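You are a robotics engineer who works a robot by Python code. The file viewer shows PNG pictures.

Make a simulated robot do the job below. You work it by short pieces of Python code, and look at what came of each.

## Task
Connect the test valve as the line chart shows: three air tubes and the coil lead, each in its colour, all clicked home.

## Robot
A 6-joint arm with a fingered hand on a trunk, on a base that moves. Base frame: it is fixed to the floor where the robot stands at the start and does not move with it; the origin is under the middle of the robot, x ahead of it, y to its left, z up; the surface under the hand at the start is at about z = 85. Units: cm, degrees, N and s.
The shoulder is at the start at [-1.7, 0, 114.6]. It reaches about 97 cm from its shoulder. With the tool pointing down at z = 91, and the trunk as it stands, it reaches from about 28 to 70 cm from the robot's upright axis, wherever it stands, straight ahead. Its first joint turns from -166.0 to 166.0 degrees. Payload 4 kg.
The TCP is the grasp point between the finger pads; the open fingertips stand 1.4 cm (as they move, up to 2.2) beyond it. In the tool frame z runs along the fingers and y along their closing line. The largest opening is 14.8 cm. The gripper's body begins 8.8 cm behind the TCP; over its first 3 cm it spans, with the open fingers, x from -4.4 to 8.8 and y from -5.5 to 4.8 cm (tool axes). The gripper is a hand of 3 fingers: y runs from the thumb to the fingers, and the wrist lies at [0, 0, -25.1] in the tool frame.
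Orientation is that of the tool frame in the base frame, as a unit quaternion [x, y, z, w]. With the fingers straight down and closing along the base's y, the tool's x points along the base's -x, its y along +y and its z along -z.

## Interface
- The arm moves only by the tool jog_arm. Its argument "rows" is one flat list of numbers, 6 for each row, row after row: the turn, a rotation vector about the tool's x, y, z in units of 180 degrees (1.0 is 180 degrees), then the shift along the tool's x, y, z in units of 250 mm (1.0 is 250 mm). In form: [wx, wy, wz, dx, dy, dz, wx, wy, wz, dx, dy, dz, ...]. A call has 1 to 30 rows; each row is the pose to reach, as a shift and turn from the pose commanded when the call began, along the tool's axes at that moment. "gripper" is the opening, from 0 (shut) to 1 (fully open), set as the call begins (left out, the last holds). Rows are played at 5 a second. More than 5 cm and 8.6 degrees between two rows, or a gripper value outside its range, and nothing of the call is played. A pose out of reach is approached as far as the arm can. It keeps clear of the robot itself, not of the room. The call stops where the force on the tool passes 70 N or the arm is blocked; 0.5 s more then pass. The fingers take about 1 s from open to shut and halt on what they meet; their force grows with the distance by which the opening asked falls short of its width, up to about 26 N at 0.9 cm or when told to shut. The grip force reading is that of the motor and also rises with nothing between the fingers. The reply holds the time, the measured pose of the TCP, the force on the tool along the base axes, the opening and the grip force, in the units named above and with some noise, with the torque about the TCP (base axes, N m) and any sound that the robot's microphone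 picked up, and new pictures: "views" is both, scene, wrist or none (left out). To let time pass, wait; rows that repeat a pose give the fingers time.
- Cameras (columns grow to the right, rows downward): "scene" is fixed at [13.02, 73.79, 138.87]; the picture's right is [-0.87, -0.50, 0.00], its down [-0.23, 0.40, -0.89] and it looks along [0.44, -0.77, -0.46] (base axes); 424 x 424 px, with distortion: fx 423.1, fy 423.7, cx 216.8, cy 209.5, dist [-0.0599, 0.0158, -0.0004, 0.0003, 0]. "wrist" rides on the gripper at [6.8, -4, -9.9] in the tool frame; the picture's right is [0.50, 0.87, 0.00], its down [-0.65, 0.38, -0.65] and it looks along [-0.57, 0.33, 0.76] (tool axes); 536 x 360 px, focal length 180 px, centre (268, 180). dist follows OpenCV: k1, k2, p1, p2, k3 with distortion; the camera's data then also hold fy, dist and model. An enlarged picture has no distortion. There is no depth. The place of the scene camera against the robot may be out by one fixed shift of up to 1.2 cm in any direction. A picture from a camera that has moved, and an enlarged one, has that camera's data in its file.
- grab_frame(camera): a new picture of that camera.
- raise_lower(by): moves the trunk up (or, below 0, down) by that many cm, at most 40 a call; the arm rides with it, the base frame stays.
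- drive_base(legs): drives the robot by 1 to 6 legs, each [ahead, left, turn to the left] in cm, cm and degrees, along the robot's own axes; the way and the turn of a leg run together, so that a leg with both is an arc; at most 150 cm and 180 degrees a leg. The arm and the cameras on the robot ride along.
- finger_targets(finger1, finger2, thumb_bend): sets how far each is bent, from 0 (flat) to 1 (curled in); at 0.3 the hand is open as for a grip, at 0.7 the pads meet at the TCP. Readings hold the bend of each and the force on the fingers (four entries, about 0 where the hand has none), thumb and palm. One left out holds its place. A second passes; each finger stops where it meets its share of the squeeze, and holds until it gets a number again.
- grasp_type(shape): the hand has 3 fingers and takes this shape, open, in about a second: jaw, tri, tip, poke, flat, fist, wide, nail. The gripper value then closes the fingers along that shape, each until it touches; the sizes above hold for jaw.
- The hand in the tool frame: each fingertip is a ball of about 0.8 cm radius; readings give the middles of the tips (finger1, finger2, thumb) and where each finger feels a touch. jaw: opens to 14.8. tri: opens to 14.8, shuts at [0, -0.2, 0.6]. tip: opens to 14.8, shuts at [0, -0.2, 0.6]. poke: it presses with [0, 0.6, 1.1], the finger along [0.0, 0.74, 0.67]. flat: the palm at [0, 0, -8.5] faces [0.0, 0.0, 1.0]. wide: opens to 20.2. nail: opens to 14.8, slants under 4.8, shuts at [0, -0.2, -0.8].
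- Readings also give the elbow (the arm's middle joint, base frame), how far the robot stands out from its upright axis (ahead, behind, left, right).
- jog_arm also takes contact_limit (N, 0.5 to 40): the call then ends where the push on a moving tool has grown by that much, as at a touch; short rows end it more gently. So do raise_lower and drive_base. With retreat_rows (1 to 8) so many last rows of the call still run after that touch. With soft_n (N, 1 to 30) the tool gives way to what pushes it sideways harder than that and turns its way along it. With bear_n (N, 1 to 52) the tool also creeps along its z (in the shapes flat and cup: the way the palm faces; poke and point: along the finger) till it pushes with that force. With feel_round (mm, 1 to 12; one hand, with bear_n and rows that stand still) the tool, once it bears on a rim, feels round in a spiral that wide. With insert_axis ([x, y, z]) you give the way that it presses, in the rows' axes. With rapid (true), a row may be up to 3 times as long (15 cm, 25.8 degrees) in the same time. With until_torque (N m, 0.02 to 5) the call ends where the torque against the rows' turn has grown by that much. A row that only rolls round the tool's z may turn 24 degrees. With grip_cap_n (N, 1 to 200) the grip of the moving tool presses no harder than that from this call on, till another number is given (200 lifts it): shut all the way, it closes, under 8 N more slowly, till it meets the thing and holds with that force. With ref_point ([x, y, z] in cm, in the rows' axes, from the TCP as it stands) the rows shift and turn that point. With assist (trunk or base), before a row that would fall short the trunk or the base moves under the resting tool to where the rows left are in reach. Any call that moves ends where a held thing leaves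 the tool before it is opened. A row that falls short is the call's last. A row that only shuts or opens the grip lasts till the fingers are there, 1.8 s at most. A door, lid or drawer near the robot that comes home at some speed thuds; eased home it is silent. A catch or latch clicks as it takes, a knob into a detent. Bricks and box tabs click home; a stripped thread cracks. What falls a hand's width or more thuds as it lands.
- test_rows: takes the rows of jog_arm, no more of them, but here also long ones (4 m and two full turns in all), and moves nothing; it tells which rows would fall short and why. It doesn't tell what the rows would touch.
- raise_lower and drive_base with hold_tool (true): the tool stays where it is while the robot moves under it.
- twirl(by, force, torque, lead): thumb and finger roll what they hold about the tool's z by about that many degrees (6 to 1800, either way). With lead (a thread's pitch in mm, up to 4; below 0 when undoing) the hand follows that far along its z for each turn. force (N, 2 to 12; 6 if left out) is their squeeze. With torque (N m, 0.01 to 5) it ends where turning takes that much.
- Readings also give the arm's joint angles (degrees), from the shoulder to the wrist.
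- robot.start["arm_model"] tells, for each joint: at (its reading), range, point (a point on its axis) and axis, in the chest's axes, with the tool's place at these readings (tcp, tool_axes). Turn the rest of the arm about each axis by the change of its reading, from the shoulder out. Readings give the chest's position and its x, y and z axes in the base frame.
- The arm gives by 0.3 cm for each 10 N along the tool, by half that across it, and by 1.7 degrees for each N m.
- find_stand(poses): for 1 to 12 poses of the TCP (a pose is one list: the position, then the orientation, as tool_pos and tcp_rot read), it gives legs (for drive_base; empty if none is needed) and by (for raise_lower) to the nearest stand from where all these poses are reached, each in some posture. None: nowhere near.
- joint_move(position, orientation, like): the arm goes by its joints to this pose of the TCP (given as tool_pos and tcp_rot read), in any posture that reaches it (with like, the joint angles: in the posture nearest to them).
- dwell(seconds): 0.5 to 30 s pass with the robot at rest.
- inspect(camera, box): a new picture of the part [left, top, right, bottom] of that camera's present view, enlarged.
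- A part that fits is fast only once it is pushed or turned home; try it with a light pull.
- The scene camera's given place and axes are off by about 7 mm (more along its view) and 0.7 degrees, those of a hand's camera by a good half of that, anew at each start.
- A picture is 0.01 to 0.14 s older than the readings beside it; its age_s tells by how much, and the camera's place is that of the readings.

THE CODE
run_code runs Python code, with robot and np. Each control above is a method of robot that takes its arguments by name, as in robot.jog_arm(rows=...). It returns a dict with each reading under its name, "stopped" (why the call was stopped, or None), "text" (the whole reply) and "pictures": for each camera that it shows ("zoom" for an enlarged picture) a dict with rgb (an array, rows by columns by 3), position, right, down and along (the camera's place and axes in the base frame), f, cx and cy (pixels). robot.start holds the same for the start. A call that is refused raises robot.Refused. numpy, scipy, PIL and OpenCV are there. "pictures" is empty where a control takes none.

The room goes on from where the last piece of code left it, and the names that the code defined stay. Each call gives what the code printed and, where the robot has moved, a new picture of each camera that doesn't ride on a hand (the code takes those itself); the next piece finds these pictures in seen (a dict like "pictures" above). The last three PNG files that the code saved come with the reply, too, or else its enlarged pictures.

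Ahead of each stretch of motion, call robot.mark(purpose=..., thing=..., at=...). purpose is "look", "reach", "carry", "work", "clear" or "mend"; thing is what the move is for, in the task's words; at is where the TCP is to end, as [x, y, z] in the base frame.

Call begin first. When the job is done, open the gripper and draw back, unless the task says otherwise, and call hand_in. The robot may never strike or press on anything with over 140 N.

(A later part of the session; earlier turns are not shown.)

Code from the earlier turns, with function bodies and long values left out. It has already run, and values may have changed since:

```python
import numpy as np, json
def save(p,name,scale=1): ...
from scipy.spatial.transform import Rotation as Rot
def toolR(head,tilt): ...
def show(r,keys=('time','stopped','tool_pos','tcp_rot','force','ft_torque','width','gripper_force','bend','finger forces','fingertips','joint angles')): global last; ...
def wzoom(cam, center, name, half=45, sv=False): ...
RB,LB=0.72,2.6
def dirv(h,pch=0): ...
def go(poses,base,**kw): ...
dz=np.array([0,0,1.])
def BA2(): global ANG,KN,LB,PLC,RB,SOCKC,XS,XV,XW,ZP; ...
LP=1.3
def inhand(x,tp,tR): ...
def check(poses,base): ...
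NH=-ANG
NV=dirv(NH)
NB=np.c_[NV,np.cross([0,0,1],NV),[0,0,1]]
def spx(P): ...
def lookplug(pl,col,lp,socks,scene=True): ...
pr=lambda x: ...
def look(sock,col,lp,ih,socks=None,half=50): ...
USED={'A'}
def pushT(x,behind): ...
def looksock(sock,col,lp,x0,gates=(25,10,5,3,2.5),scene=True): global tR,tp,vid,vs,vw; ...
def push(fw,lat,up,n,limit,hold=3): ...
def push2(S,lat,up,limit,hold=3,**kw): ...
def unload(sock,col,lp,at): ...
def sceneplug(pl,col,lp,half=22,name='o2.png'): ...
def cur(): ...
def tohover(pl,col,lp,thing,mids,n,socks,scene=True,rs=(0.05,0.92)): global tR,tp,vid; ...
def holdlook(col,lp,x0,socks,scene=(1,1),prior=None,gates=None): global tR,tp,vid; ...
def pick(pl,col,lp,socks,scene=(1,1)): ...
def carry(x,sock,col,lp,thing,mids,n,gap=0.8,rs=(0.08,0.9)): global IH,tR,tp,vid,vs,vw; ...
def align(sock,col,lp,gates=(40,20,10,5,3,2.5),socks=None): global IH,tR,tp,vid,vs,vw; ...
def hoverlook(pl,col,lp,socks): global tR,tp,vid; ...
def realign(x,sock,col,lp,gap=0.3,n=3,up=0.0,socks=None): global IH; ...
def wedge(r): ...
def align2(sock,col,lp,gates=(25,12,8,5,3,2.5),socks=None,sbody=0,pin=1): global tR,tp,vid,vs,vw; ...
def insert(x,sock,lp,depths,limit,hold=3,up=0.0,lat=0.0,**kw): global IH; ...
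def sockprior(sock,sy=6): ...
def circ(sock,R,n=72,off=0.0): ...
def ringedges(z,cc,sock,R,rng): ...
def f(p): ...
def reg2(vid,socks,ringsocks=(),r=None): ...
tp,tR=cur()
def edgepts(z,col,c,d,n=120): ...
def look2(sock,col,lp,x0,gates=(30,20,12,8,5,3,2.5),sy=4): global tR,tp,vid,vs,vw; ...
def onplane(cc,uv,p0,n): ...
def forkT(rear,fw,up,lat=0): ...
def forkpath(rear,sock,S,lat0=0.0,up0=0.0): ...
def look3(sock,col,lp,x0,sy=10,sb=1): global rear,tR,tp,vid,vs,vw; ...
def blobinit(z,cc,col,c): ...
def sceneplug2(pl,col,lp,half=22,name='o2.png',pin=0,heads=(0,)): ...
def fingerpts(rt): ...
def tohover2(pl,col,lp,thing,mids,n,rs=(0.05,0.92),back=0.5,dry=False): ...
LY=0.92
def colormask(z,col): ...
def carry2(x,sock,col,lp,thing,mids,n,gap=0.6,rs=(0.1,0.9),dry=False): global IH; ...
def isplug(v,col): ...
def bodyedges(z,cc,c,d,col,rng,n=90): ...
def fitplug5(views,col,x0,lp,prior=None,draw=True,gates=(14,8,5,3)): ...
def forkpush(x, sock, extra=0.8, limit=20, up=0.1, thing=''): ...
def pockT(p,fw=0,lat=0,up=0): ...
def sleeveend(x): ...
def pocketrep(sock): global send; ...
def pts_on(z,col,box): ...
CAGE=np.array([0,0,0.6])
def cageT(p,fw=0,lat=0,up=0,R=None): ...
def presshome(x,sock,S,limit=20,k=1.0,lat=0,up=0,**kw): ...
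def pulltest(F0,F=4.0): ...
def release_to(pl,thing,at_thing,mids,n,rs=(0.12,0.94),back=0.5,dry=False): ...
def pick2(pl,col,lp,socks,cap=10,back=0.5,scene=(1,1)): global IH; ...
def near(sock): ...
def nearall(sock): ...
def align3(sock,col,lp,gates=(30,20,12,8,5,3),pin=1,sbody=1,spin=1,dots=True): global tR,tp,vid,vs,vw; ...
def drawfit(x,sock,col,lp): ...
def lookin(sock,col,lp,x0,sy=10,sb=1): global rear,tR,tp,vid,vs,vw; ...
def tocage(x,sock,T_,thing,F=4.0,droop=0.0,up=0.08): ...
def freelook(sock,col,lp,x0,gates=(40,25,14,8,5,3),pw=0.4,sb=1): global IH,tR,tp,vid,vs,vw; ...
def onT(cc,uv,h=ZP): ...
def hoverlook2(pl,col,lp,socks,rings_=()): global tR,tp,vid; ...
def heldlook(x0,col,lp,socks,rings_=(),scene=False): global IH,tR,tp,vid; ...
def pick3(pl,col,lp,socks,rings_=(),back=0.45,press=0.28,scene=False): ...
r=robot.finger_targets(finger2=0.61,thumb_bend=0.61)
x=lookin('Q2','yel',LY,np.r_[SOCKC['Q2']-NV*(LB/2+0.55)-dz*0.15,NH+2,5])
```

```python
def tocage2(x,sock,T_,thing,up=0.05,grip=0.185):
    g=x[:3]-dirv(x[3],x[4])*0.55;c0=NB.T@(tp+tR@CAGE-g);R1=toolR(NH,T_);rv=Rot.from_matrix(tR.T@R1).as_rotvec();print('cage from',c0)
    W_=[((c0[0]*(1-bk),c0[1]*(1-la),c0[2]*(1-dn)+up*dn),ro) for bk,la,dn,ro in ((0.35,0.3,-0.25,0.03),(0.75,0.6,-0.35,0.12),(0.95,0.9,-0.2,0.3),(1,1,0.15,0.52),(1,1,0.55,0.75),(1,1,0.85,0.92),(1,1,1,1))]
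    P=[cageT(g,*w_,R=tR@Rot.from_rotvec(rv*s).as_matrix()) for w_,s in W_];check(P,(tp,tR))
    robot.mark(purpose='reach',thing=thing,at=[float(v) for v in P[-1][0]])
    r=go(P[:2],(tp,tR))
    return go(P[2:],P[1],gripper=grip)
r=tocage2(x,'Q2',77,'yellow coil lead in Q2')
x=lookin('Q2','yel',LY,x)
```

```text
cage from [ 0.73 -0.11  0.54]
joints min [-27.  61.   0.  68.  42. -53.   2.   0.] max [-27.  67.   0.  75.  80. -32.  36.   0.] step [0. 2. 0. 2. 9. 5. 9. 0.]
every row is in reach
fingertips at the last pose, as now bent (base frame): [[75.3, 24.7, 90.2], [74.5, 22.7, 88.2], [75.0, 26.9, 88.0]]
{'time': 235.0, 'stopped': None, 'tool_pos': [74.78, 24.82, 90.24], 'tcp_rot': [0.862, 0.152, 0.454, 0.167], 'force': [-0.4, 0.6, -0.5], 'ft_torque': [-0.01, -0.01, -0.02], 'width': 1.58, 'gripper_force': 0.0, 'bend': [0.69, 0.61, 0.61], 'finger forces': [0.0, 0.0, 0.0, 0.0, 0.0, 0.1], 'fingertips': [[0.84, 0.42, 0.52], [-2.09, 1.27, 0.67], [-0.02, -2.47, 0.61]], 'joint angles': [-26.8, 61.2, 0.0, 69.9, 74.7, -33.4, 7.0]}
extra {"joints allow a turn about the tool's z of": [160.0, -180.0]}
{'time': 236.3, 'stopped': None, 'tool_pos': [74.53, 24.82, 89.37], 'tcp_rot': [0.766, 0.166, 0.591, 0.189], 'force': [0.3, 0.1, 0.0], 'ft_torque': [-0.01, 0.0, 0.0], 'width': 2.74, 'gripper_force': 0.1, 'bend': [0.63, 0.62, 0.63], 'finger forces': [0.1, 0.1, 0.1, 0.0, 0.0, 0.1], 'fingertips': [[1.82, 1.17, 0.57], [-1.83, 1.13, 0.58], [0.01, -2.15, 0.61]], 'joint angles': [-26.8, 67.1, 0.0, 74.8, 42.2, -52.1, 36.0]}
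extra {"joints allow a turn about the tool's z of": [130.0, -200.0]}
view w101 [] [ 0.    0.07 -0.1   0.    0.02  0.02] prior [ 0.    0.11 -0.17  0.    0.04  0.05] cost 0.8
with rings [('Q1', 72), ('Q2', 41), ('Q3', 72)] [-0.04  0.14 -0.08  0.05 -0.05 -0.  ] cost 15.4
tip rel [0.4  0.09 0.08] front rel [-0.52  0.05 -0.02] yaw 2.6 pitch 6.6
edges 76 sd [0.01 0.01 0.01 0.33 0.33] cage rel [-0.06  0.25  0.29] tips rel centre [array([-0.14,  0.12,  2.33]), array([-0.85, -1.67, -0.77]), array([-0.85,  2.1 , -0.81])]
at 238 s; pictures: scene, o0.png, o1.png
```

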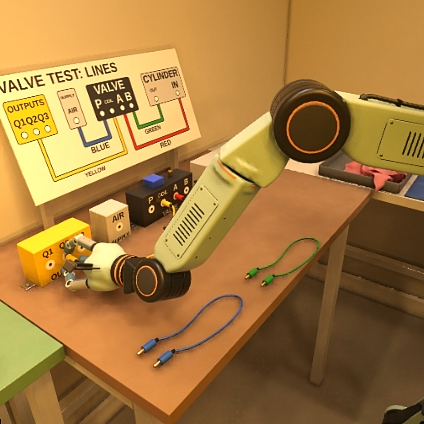

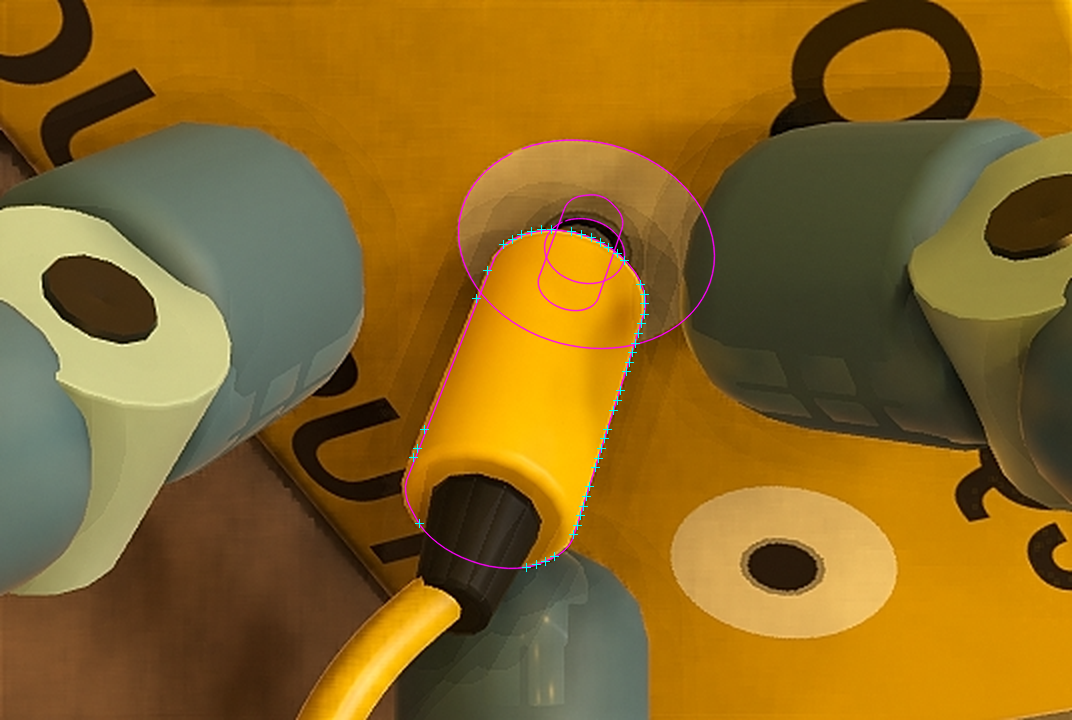

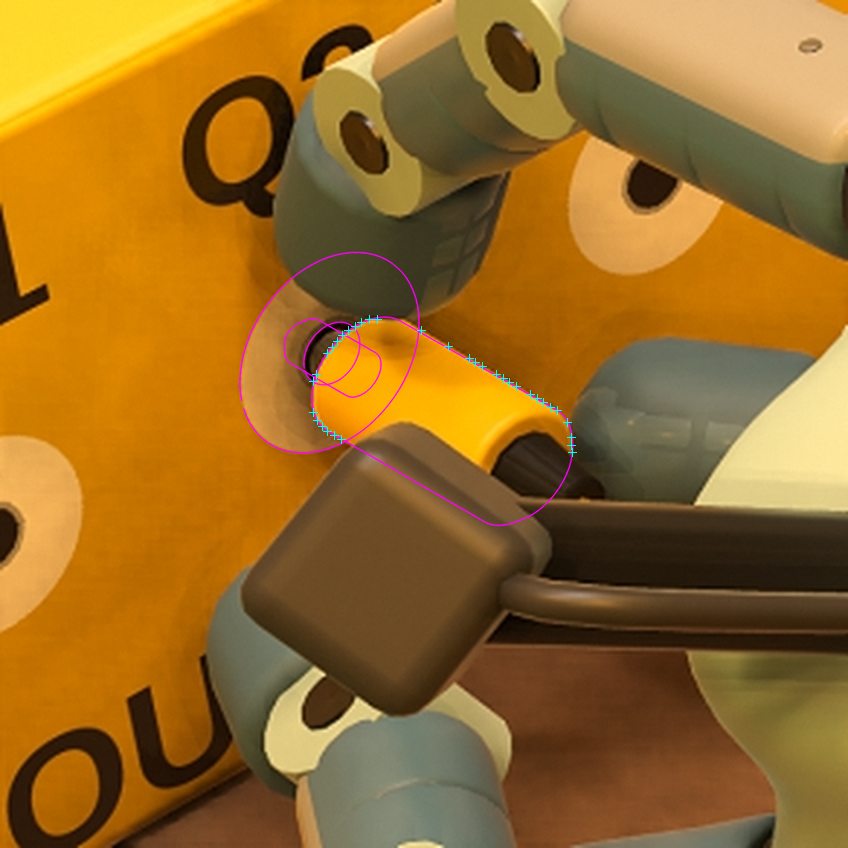

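```python
def closecage(x,sock,col,lp,up=0.06):
    g=x[:3]-dirv(x[3],x[4])*0.55;c0=NB.T@(tp+tR@CAGE-g);D=NB@(np.array([0,0,up])-c0)
    b=(tp,tR)
    if np.linalg.norm(c0[1:]-[0,up])>0.13:
        go([(tp+D*0.6,tR),(tp+D,tR)],b);b=(tp+D,tR)
    r=go([(tp+D,tR)]*2,b,gripper=0.0,grip_cap_n=8);print('force',NB.T@np.array(r.get('mean force',r['force'])))
    return lookin(sock,col,lp,np.r_[x[:3]+dz*0.04,x[3],x[4]-1])
x=closecage(x,'Q2','yel',LY)
```

```text
{'time': 242.3, 'stopped': None, 'tool_pos': [74.55, 24.49, 89.22], 'tcp_rot': [0.766, 0.165, 0.592, 0.189], 'force': [-0.6, 0.0, 0.1], 'ft_torque': [-0.01, 0.0, 0.01], 'width': 2.74, 'gripper_force': 0.0, 'bend': [0.63, 0.62, 0.63], 'finger forces': [0.1, 0.0, 0.0, 0.0, 0.1, 0.0], 'fingertips': [[1.82, 1.17, 0.57], [-1.83, 1.13, 0.58], [0.01, -2.15, 0.61]], 'joint angles': [-26.6, 67.3, 0.0, 74.9, 41.8, -52.2, 36.3]}
extra {"joints allow a turn about the tool's z of": [130.0, -210.0]}
{'time': 243.8, 'stopped': None, 'tool_pos': [74.56, 24.47, 89.22], 'tcp_rot': [0.766, 0.166, 0.592, 0.19], 'force': [1.0, 0.5, 0.2], 'ft_torque': [-0.02, -0.03, 0.0], 'width': 0.77, 'gripper_force': 7.8, 'bend': [0.68, 0.68, 0.68], 'finger forces': [7.8, 8.0, 0.1, 0.1, 8.4, 0.0], 'fingertips': [[1.11, 0.57, 0.56], [-0.98, 0.57, 0.58], [0.0, -1.16, 0.67]], 'joint angles': [-26.6, 67.3, 0.0, 74.9, 41.8, -52.3, 36.3]}
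extra {'mean force': [-0.08, 0.01, 0.31], 'touch': [[0.61, 0.35, 0.69], [-0.5, 0.19, 0.56], [0.05, -0.72, 0.5]], "joints allow a turn about the tool's z of": [130.0, -210.0]}
force [-0.08  0.    0.31]
view w102 [] [ 0.06 -0.07 -0.07 -0.02 -0.03  0.03] prior [ 0.09 -0.11 -0.11 -0.05 -0.07  0.07] cost 0.8
with rings [('Q1', 72), ('Q2', 35), ('Q3', 56)] [ 0.04  0.   -0.1   0.04 -0.05  0.05] cost 13.6
tip rel [0.39 0.09 0.05] front rel [-0.53  0.03 -0.03] yaw 3.7 pitch 4.8
edges 49 sd [0.02 0.02 0.01 0.34 0.35] cage rel [0.01 0.04 0.01] tips rel centre [array([-0.29,  0.07,  1.18]), array([-0.68, -0.98, -0.58]), array([-0.61,  1.01, -0.62])]
at 244 s; pictures: scene, o0.png, o1.png
```

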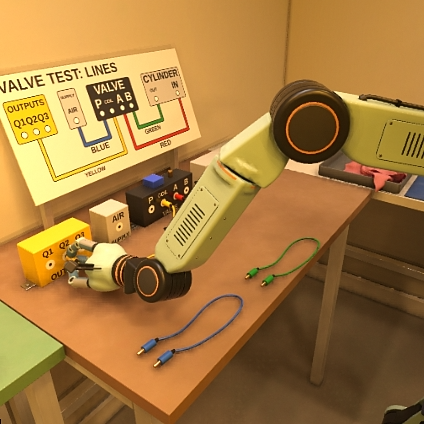

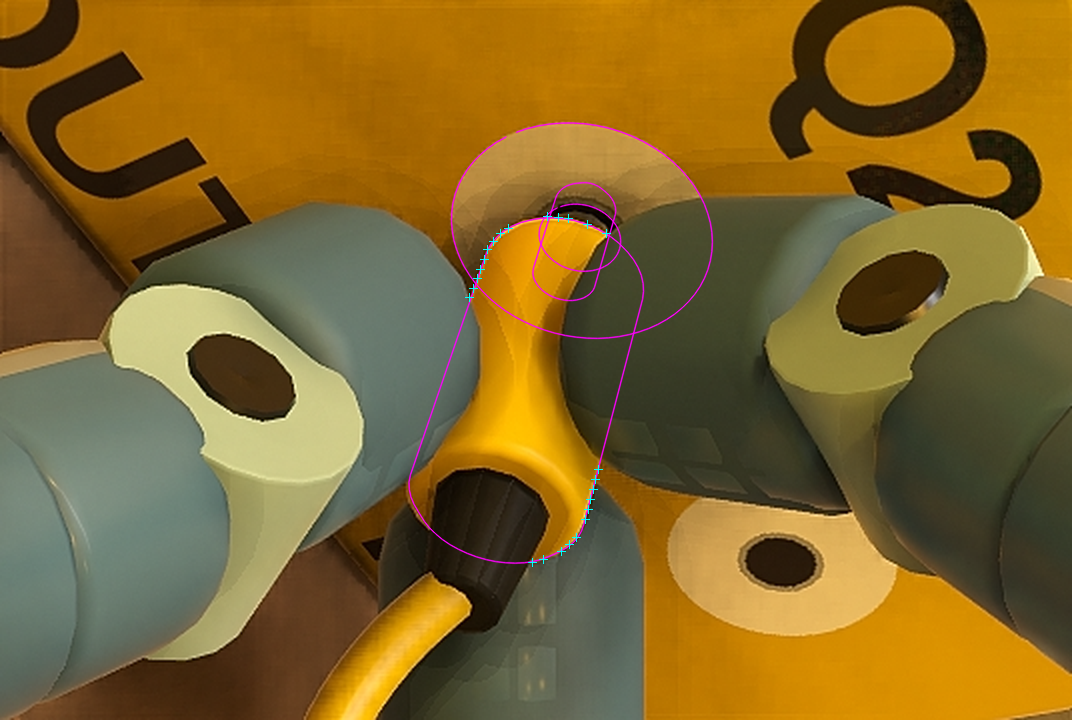

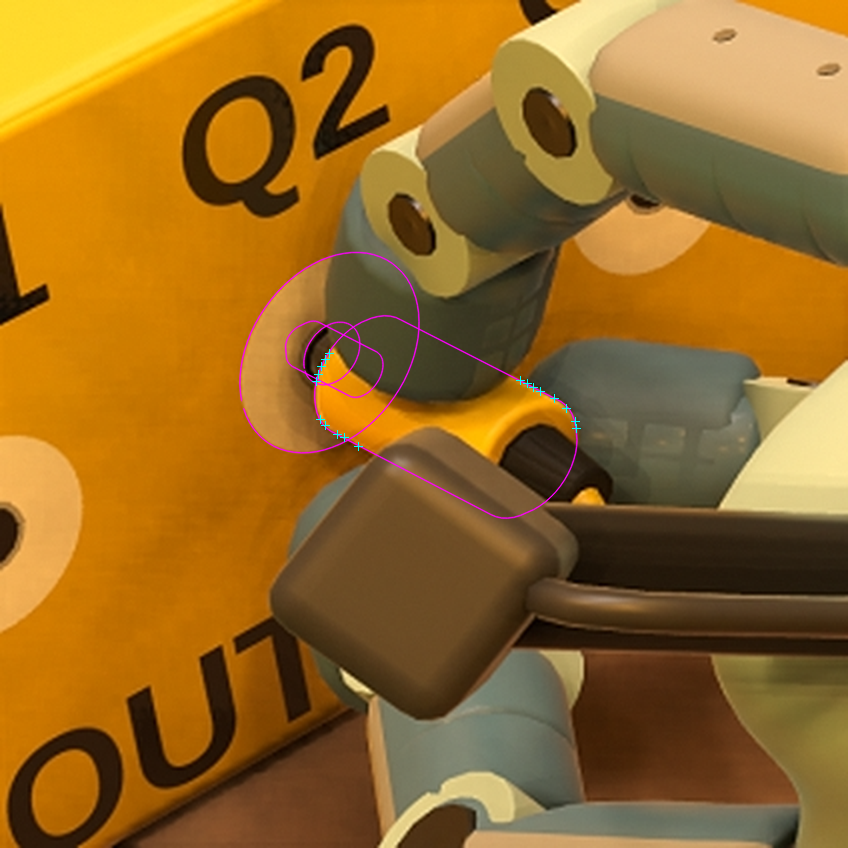

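```python
robot.mark(purpose='work',thing='yellow coil lead into Q2',at=[float(v) for v in tp+NB@np.array([0.6,0.1,0.2])])
r=presshome(x,'Q2',[0.04,0.12,0.24,0.38,0.52,0.66,0.8,0.93,1.06,1.18,1.3],limit=22,k=0.8,up=0.03,lat=0.02,grip_cap_n=200)
F=-(NB.T@np.array(r.get('mean force',r['force'])))[0]
x=lookin('Q2','yel',LY,np.r_[SOCKC['Q2']-NV*(LB/2+0.05),NH,0],sy=4)
if r.get('heard')=='snap':
    r=pulltest(F,4.5)
    x=lookin('Q2','yel',LY,np.r_[SOCKC['Q2']-NV*(LB/2),NH,0],sy=3)
```

```text
{'time': 246.6, 'stopped': None, 'tool_pos': [75.21, 24.68, 89.44], 'tcp_rot': [0.789, 0.151, 0.561, 0.198], 'force': [-13.4, -0.9, -0.4], 'ft_torque': [-0.03, -0.03, -0.01], 'width': 0.74, 'gripper_force': 26.1, 'bend': [0.69, 0.68, 0.68], 'finger forces': [26.2, 26.7, 0.0, 0.0, 26.8, 0.0], 'fingertips': [[0.88, 0.68, 0.55], [-0.98, 0.57, 0.58], [0.0, -1.15, 0.62]], 'joint angles': [-27.2, 67.1, 0.0, 70.9, 50.8, -47.6, 28.8]}
extra {'mean force': [-13.9, -0.23, -0.02], 'touch': [[0.58, 0.41, 0.65], [-0.62, 0.36, 0.49], [-0.04, -0.58, 0.51]], "joints allow a turn about the tool's z of": [140.0, -200.0], 'heard': 'snap'}
force [-13.8   -1.64  -0.02] heard snap
view w103 [] [-0.05  0.   -0.08  0.02  0.03  0.01] prior [-0.08  0.01 -0.13  0.05  0.07  0.02] cost 0.6
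with rings [('Q1', 72), ('Q2', 19), ('Q3', 72)] [-0.06  0.04 -0.06  0.14  0.   -0.01] cost 8.4
tip rel [0.95 0.07 0.03] front rel [0.03 0.06 0.04] yaw 0.3 pitch -0.5
edges 27 sd [0.02 0.02 0.01 0.3  0.34] cage rel [0.14 0.09 0.  ] tips rel centre [array([-0.15, -0.07,  1.08]), array([-0.64, -0.89, -0.52]), array([-0.51,  1.09, -0.55])]
{'time': 247.9, 'stopped': None, 'tool_pos': [75.22, 24.62, 89.4], 'tcp_rot': [0.788, 0.15, 0.563, 0.198], 'force': [5.1, 1.1, 0.3], 'ft_torque': [-0.01, -0.04, 0.05], 'width': 0.72, 'gripper_force': 26.1, 'bend': [0.69, 0.68, 0.68], 'finger forces': [24.3, 23.6, 0.0, 0.0, 25.9, 0.0], 'fingertips': [[0.99, 0.58, 0.52], [-0.93, 0.64, 0.54], [0.0, -1.15, 0.62]], 'joint angles': [-27.3, 66.7, 0.0, 71.9, 50.2, -48.2, 29.7]}
extra {'mean force': [5.13, 0.72, -0.01], 'touch': [[0.61, 0.37, 0.63], [-0.7, 0.26, 0.54], [-0.07, -0.69, 0.5]], "joints allow a turn about the tool's z of": [140.0, -200.0]}
force [ 5.03  1.24 -0.01] heard None
view w104 [] [ 0.05 -0.03 -0.14  0.01 -0.02 -0.02] prior [ 0.08 -0.05 -0.23  0.02 -0.04 -0.06] cost 1.3
with rings [('Q1', 72), ('Q2', 23), ('Q3', 72)] [-0.03 -0.   -0.13  0.08 -0.04 -0.04] cost 9.4
tip rel [0.95 0.08 0.03] front rel [0.03 0.05 0.05] yaw 1.7 pitch -0.9
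edges 33 sd [0.02 0.02 0.01 0.33 0.34] cage rel [ 0.03  0.07 -0.01] tips rel centre [array([-0.27,  0.04,  1.12]), array([-0.77, -0.95, -0.45]), array([-0.62,  1.06, -0.56])]
at 248 s; pictures: scene, o0.png, o1.png
```

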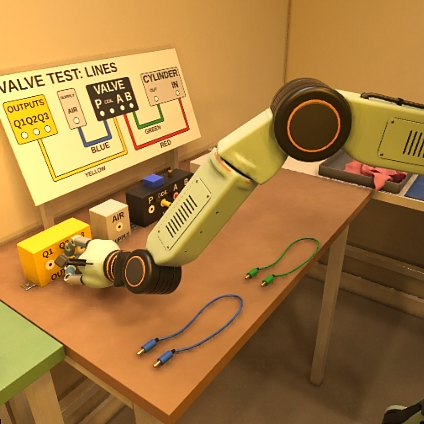

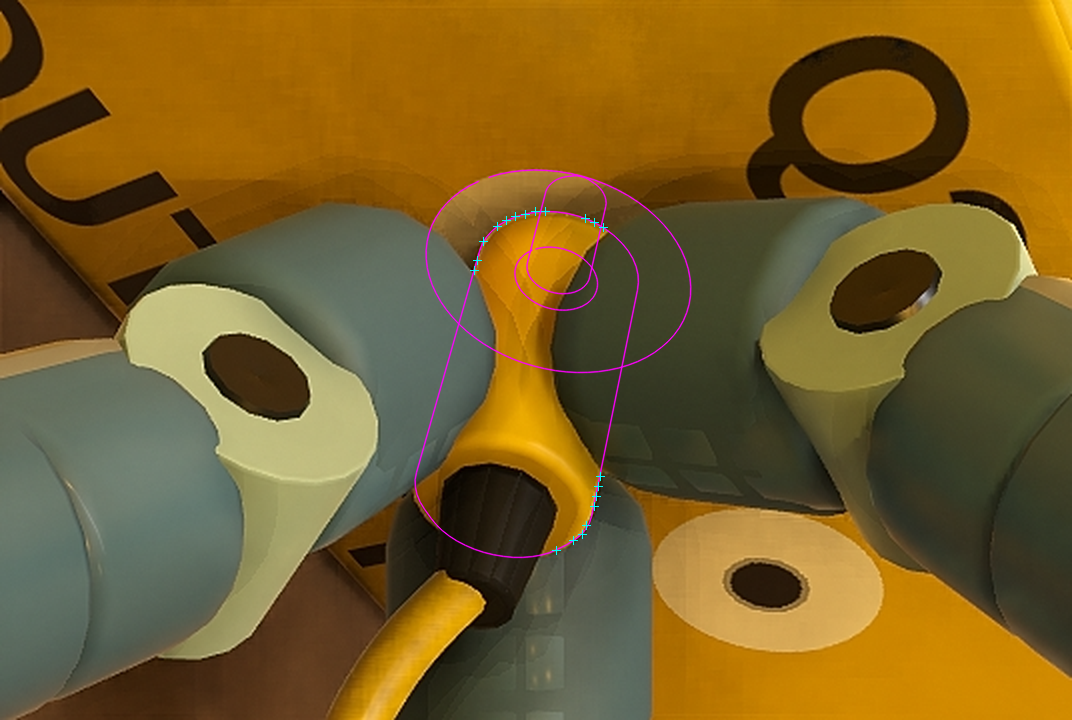

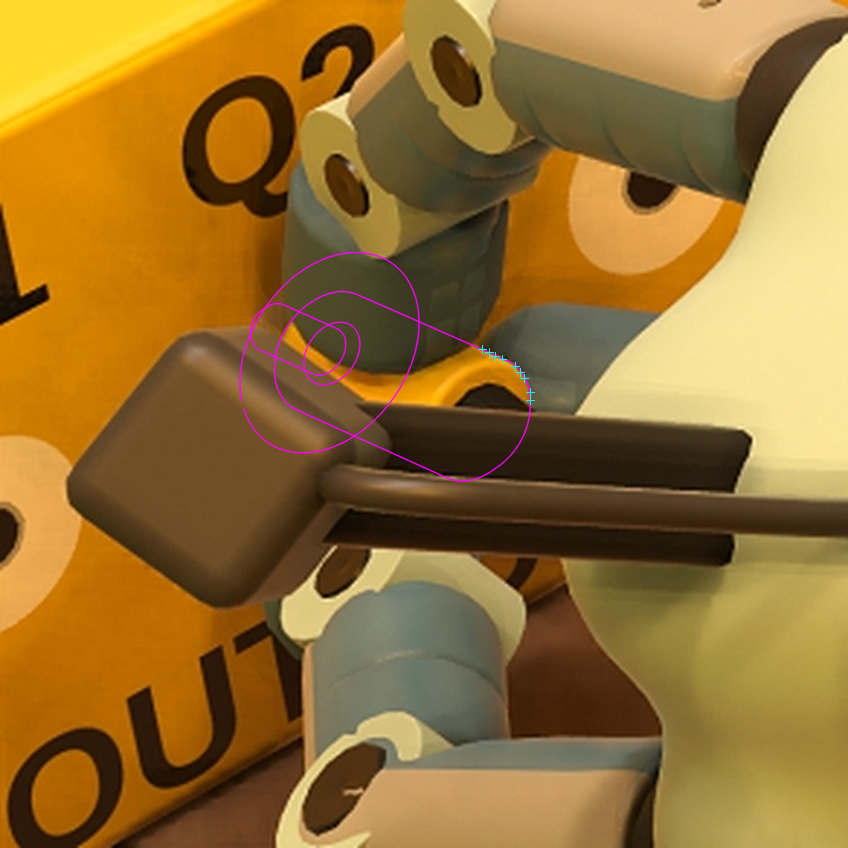

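```python
RP=0.28
b1=sceneplug2(PLC['b1'],'blu',LP,half=18,name='o0.png',pin=1)
b2=sceneplug2(PLC['b2'],'blu',LP,half=18,name='o1.png',pin=1)
release_to(b1,'blue air tube, first plug','yellow coil lead in Q2',[(-7,0.5,6),(0,-3,10)],23,rs=(0.02,0.96),back=0.5,dry=True)
```

```text
blu [49.19 33.44 85.72 78.97 -0.03] [0.01 0.01 0.01 0.13 0.09]
blu [45.34 34.16 85.72 79.07 -0.03] [0.01 0.01 0.01 0.12 0.09]
joints min [-29.  39.   0.  72. -82. -51.  30.   0.] max [-15.  66.   0. 115.  50. -44.  87.   0.] step [ 2.  3.  0.  4. 11.  1.  4.  0.]
every row is in reach
fingertips at the last pose, as now bent (base frame): [[49.1, 34.0, 89.6], [49.9, 33.0, 88.2], [48.0, 33.3, 88.1]]
path [[73.0, 25.0, 91.0], [71.0, 25.0, 92.0], [67.0, 26.0, 94.0], [61.0, 28.0, 95.0], [55.0, 29.0, 95.0], [50.0, 31.0, 93.0], [49.0, 32.0, 90.0], [49.0, 33.0, 89.0]] max step 2.228422725860854
at 248 s; pictures: scene, o0.png, o1.png
```

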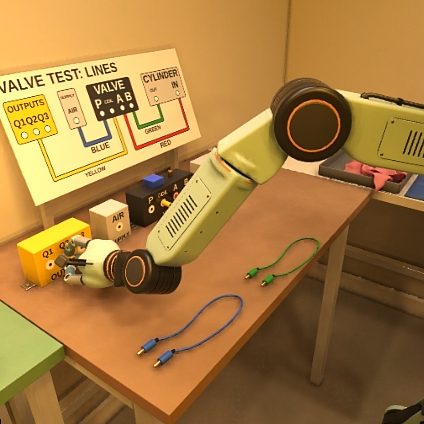

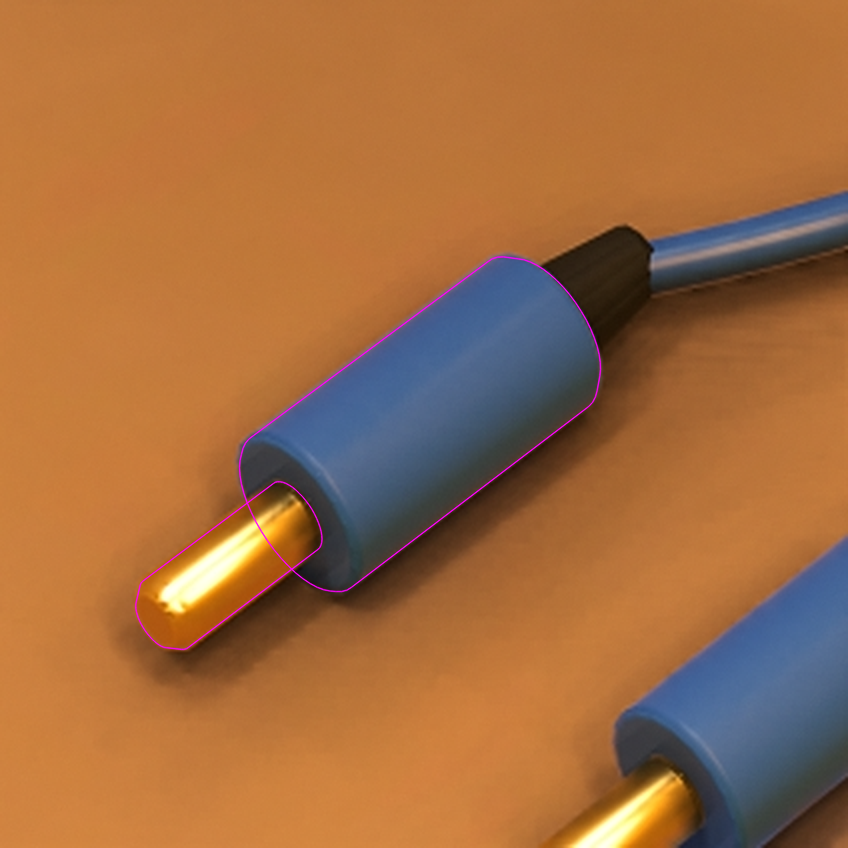

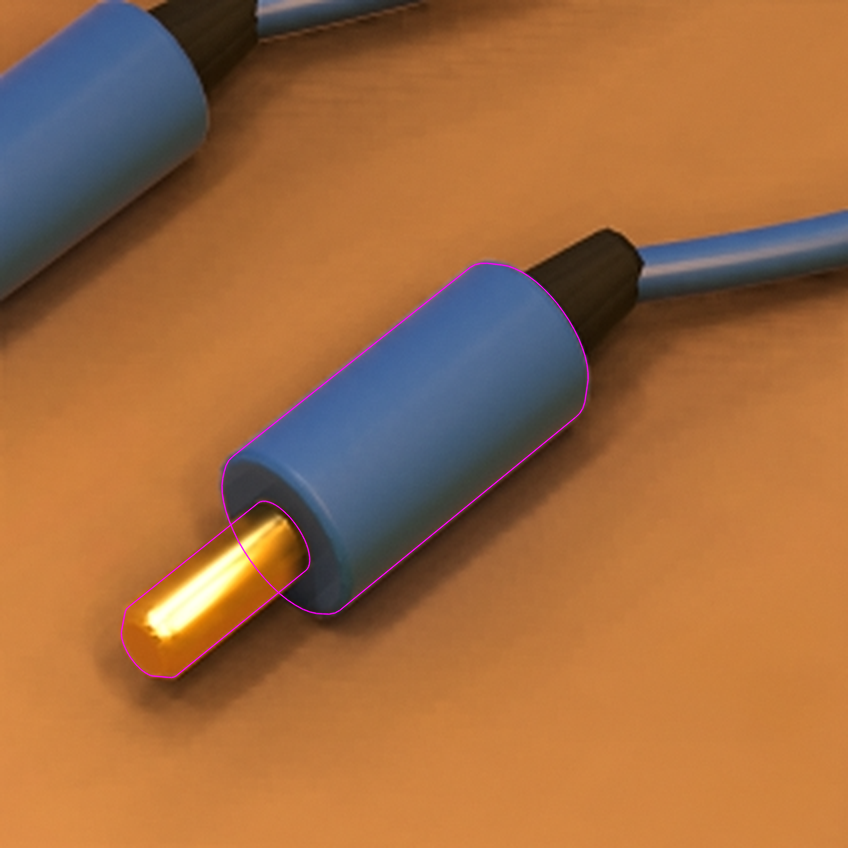

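```python
_ip=isplug
def isplug(v,col):
    if col=='blu': return ((v[...,2]-v[...,1])>8)&((v[...,2]-v[...,0])>12)
    return _ip(v,col)
r=release_to(b1,'blue air tube, first plug','yellow coil lead in Q2',[(-7,0.5,6),(0,-3,10)],23,rs=(0.02,0.96),back=0.5)
pl=hoverlook2(b1,'blu',LP,[],[])
zs=wzoom('scene',spx(SOCKC['Q2']-NV*2),'t',half=30);save(zs,'s.png',2)
```

```text
joints min [-29.  39.   0.  72. -82. -51.  30.   0.] max [-15.  66.   0. 115.  50. -44.  87.   0.] step [ 2.  3.  0.  4. 11.  1.  4.  0.]
every row is in reach
fingertips at the last pose, as now bent (base frame): [[49.1, 34.0, 89.6], [49.9, 33.0, 88.2], [48.0, 33.3, 88.1]]
path [[73.0, 25.0, 91.0], [71.0, 25.0, 92.0], [67.0, 26.0, 94.0], [61.0, 28.0, 95.0], [55.0, 29.0, 95.0], [50.0, 31.0, 93.0], [49.0, 32.0, 90.0], [49.0, 33.0, 89.0]] max step 2.228422725860854
{'time': 250.3, 'stopped': None, 'tool_pos': [73.02, 24.81, 89.98], 'tcp_rot': [0.789, 0.151, 0.562, 0.198], 'force': [-0.7, -0.2, 0.9], 'ft_torque': [0.02, 0.04, 0.01], 'width': 2.01, 'gripper_force': 0.0, 'bend': [0.65, 0.65, 0.65], 'finger forces': [0.0, 0.0, 0.1, 0.0, 0.2, 0.1], 'fingertips': [[1.58, 0.86, 0.53], [-1.5, 0.86, 0.59], [0.03, -1.75, 0.6]], 'joint angles': [-28.4, 64.1, 0.0, 77.4, 49.6, -50.6, 31.9]}
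extra {"joints allow a turn about the tool's z of": [140.0, -200.0]}
{'time': 255.2, 'stopped': None, 'tool_pos': [48.94, 32.89, 88.85], 'tcp_rot': [0.516, 0.72, 0.422, -0.193], 'force': [0.5, -0.3, 0.8], 'ft_torque': [-0.02, 0.01, 0.0], 'width': 2.01, 'gripper_force': 0.0, 'bend': [0.65, 0.65, 0.65], 'finger forces': [0.0, 0.1, 0.1, 0.0, 0.1, 0.0], 'fingertips': [[1.58, 0.86, 0.53], [-1.5, 0.86, 0.59], [0.03, -1.75, 0.6]], 'joint angles': [-15.0, 47.2, 0.0, 105.4, -80.5, -47.1, 85.8]}
extra {"joints allow a turn about the tool's z of": [80.0, -250.0]}
view w105 [] [ 0.03 -0.02 -0.15 -0.   -0.05  0.04] prior [ 0.06 -0.03 -0.23 -0.   -0.12  0.09] cost 1.5
plug [49.23 33.37 85.72 79.37 -0.  ] [0.01 0.01 0.01 0.12 0.1 ]
pinch rel [-0.43  0.21  2.29] tips [array([-0.54, -1.28,  2.16]), array([-0.49,  1.74,  2.19])]
at 255 s; pictures: scene, o0.png, s.png
```

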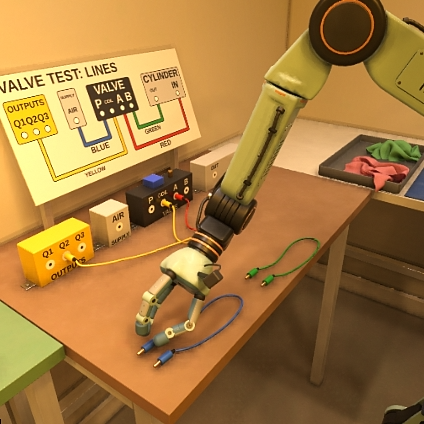

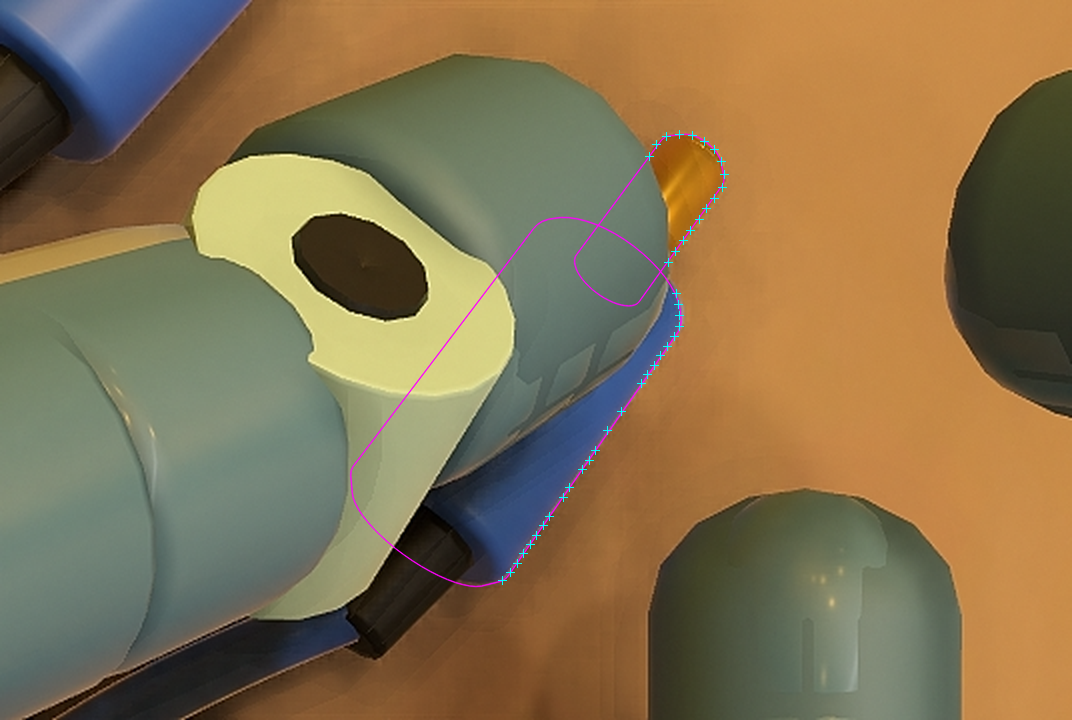

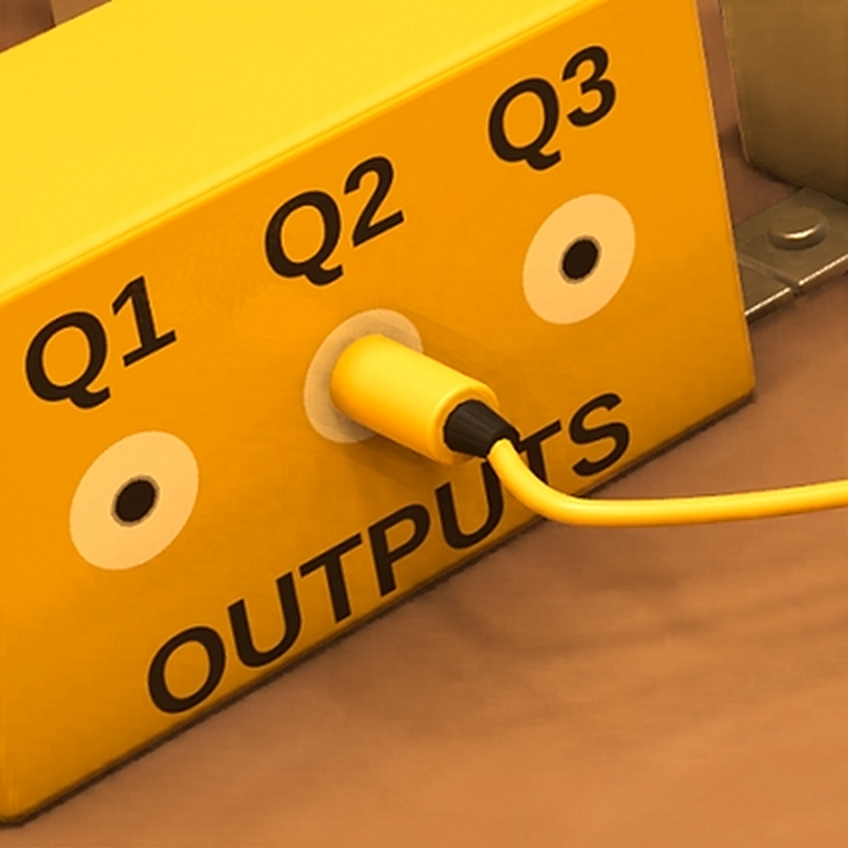

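```python
x=pick3(pl,'blu',LP,[],[],back=0.5,scene=True)
```

```text
{'time': 256.9, 'stopped': None, 'tool_pos': [49.06, 32.99, 86.92], 'tcp_rot': [0.513, 0.723, 0.42, -0.193], 'force': [-0.8, 1.2, 7.2], 'ft_torque': [0.06, 0.07, 0.03], 'width': 2.04, 'gripper_force': 0.0, 'bend': [0.65, 0.65, 0.65], 'finger forces': [0.0, 0.7, 0.0, 0.1, 5.6, 0.0], 'fingertips': [[1.58, 0.86, 0.53], [-1.49, 1.0, 0.62], [0.0, -1.61, 0.55]], 'joint angles': [-14.8, 50.2, 0.0, 103.8, -80.0, -47.3, 83.9]}
extra {'touch': [None, [-2.33, 0.91, 1.14], [-0.53, -1.77, 1.39]], "joints allow a turn about the tool's z of": [80.0, -250.0]}
{'time': 257.6, 'stopped': None, 'tool_pos': [49.15, 32.89, 86.77], 'tcp_rot': [0.514, 0.723, 0.42, -0.192], 'force': [-1.5, -0.8, 3.0], 'ft_torque': [0.01, 0.01, 0.0], 'width': 1.27, 'gripper_force': 7.9, 'bend': [0.68, 0.66, 0.66], 'finger forces': [0.0, 2.4, 0.0, 0.0, 4.6, 0.1], 'fingertips': [[0.93, 0.55, 0.5], [-1.33, 0.87, 0.52], [-0.01, -1.28, 0.6]], 'joint angles': [-14.8, 50.2, 0.0, 103.8, -80.0, -47.2, 83.9]}
extra {'mean force': [-1.8, 0.04, 4.6], 'touch': [None, [-1.04, 0.29, 0.69], [-0.46, -1.12, 1.03]], "joints allow a turn about the tool's z of": [80.0, -250.0]}
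(29.1, 2.52)
{'time': 258.5, 'stopped': None, 'tool_pos': [49.04, 32.84, 86.7], 'tcp_rot': [0.514, 0.724, 0.419, -0.191], 'force': [-0.3, 0.9, 0.7], 'ft_torque': [0.01, 0.0, -0.03], 'width': 0.7, 'gripper_force': 6.2, 'bend': [0.67, 0.68, 0.67], 'finger forces': [0.0, 6.3, 0.0, 0.0, 7.0, 0.1], 'fingertips': [[1.07, 0.69, 0.61], [-1.07, 0.85, 0.5], [0.04, -1.15, 0.57]], 'joint angles': [-14.8, 50.3, 0.0, 103.7, -79.9, -47.1, 83.8]}
extra {'mean force': [-0.33, -0.35, 0.71], 'touch': [None, [-0.86, 0.49, 0.57], [-0.34, -0.87, 0.7]]}
(16.3, 2.29)
view w106 [] [ 0.02  0.03 -0.13 -0.   -0.   -0.02] prior [ 0.03  0.05 -0.2  -0.01 -0.   -0.04] cost 0.9
plug [49.29 33.51 85.79 82.74 -0.15] sd [0.01 0.   0.01 0.21 0.24]
in hand: centre [ 0.73 -0.12 -0.98] yaw 3.5 pitch 0.0 tips rel [array([0.5 , 0.06, 1.68]), array([-0.61, -1.15,  0.29]), array([-0.57,  1.14,  0.22])]
at 259 s; pictures: scene, o0.png, o1.png
```

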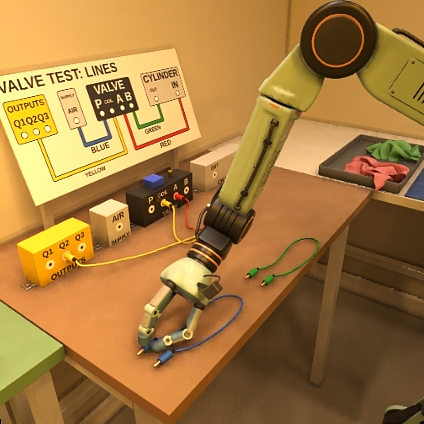

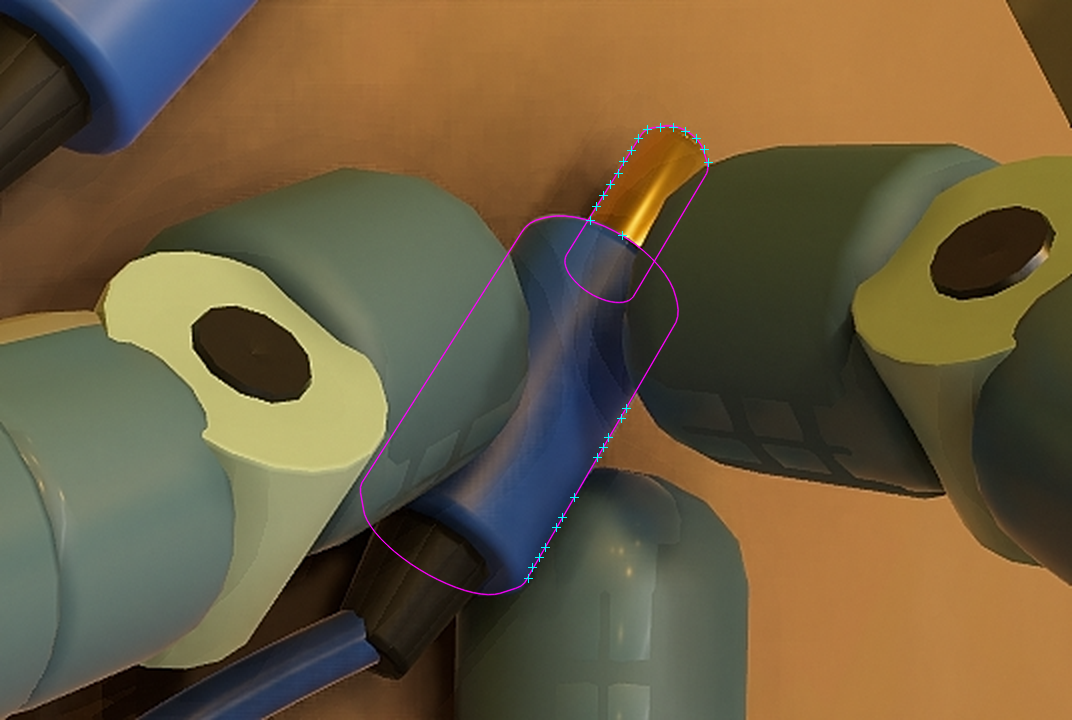

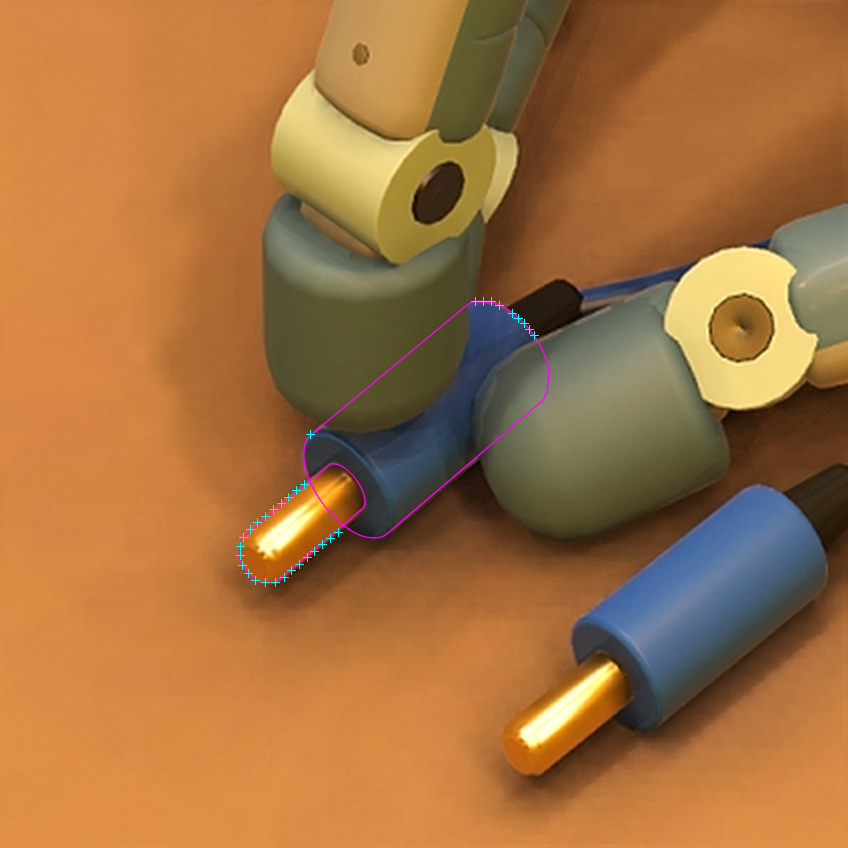

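```python
r=carry2(x,'AIR','blu',LP,'blue air tube to AIR',[(0.5,-1,9),(-10,1.5,2.5)],27,gap=0.5,rs=(0.05,0.93))
x=align3('AIR','blu',LP)
zs=wzoom('scene',spx(np.array([56,20,86.])),'t',half=100);save(zs,'s.png',2)
```

```text
joints min [-15.  39.   0.  91. -81. -47.  31.   0.] max [-12.  51.   0. 116.  45. -28.  86.   0.] step [0. 1. 0. 3. 9. 1. 5. 0.]
every row is in reach
fingertips at the last pose, as now bent (base frame): [[73.5, 9.8, 90.8], [72.2, 8.8, 89.5], [72.5, 11.1, 89.3]]
path [[49.1, 32.7, 87.6], [49.4, 32.2, 88.7], [50.1, 31.1, 90.2], [51.5, 29.2, 91.5], [53.5, 26.4, 92.4], [56.1, 23.1, 92.8], [59.0, 19.7, 92.8], [62.1, 16.6, 92.4], [65.0, 14.0, 91.9], [67.5, 12.2, 91.4], [69.5, 11.0, 90.9], [70.8, 10.4, 90.6], [71.8, 10.1, 90.3]] max step 2.2507551245735256
{'time': 264.4, 'stopped': None, 'tool_pos': [72.28, 10.08, 90.14], 'tcp_rot': [0.873, 0.16, 0.433, 0.155], 'force': [0.5, -0.7, -0.4], 'ft_torque': [-0.01, -0.01, -0.01], 'width': 0.68, 'gripper_force': 5.5, 'bend': [0.67, 0.68, 0.67], 'finger forces': [0.0, 5.7, 0.1, 0.0, 6.0, 0.1], 'fingertips': [[1.07, 0.69, 0.61], [-1.09, 0.88, 0.44], [0.04, -1.15, 0.57]], 'joint angles': [-13.8, 51.3, 0.0, 90.0, 45.8, -28.0, 30.3]}
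extra {'touch': [None, [-0.98, 0.27, 0.62], [-0.42, -0.75, 0.59]], "joints allow a turn about the tool's z of": [140.0, -200.0]}
wedge (20.8, 2.33)
view w107 [] [-0.01  0.03 -0.14  0.06  0.04  0.02] prior [-0.02  0.05 -0.22  0.14  0.1   0.05] cost 1.6
with rings [('AIR', 44)] [-0.1   0.04 -0.13  0.06  0.07  0.02] cost 3.9
predicted: tip rel [-0.46  0.12 -0.04] front rel [-1.76  0.12 -0.04] yaw 0.1 pitch -0.2
tip rel [-0.44  0.04 -0.03] front rel [-1.74  0.07 -0.07] yaw -1.4 pitch 1.7
[0.01 0.02 0.02 0.22 0.24]
in hand [ 0.75 -0.15 -1.06] was [ 0.73 -0.12 -0.98]
at 264 s; pictures: scene, o0.png, o1.png, s.png
```

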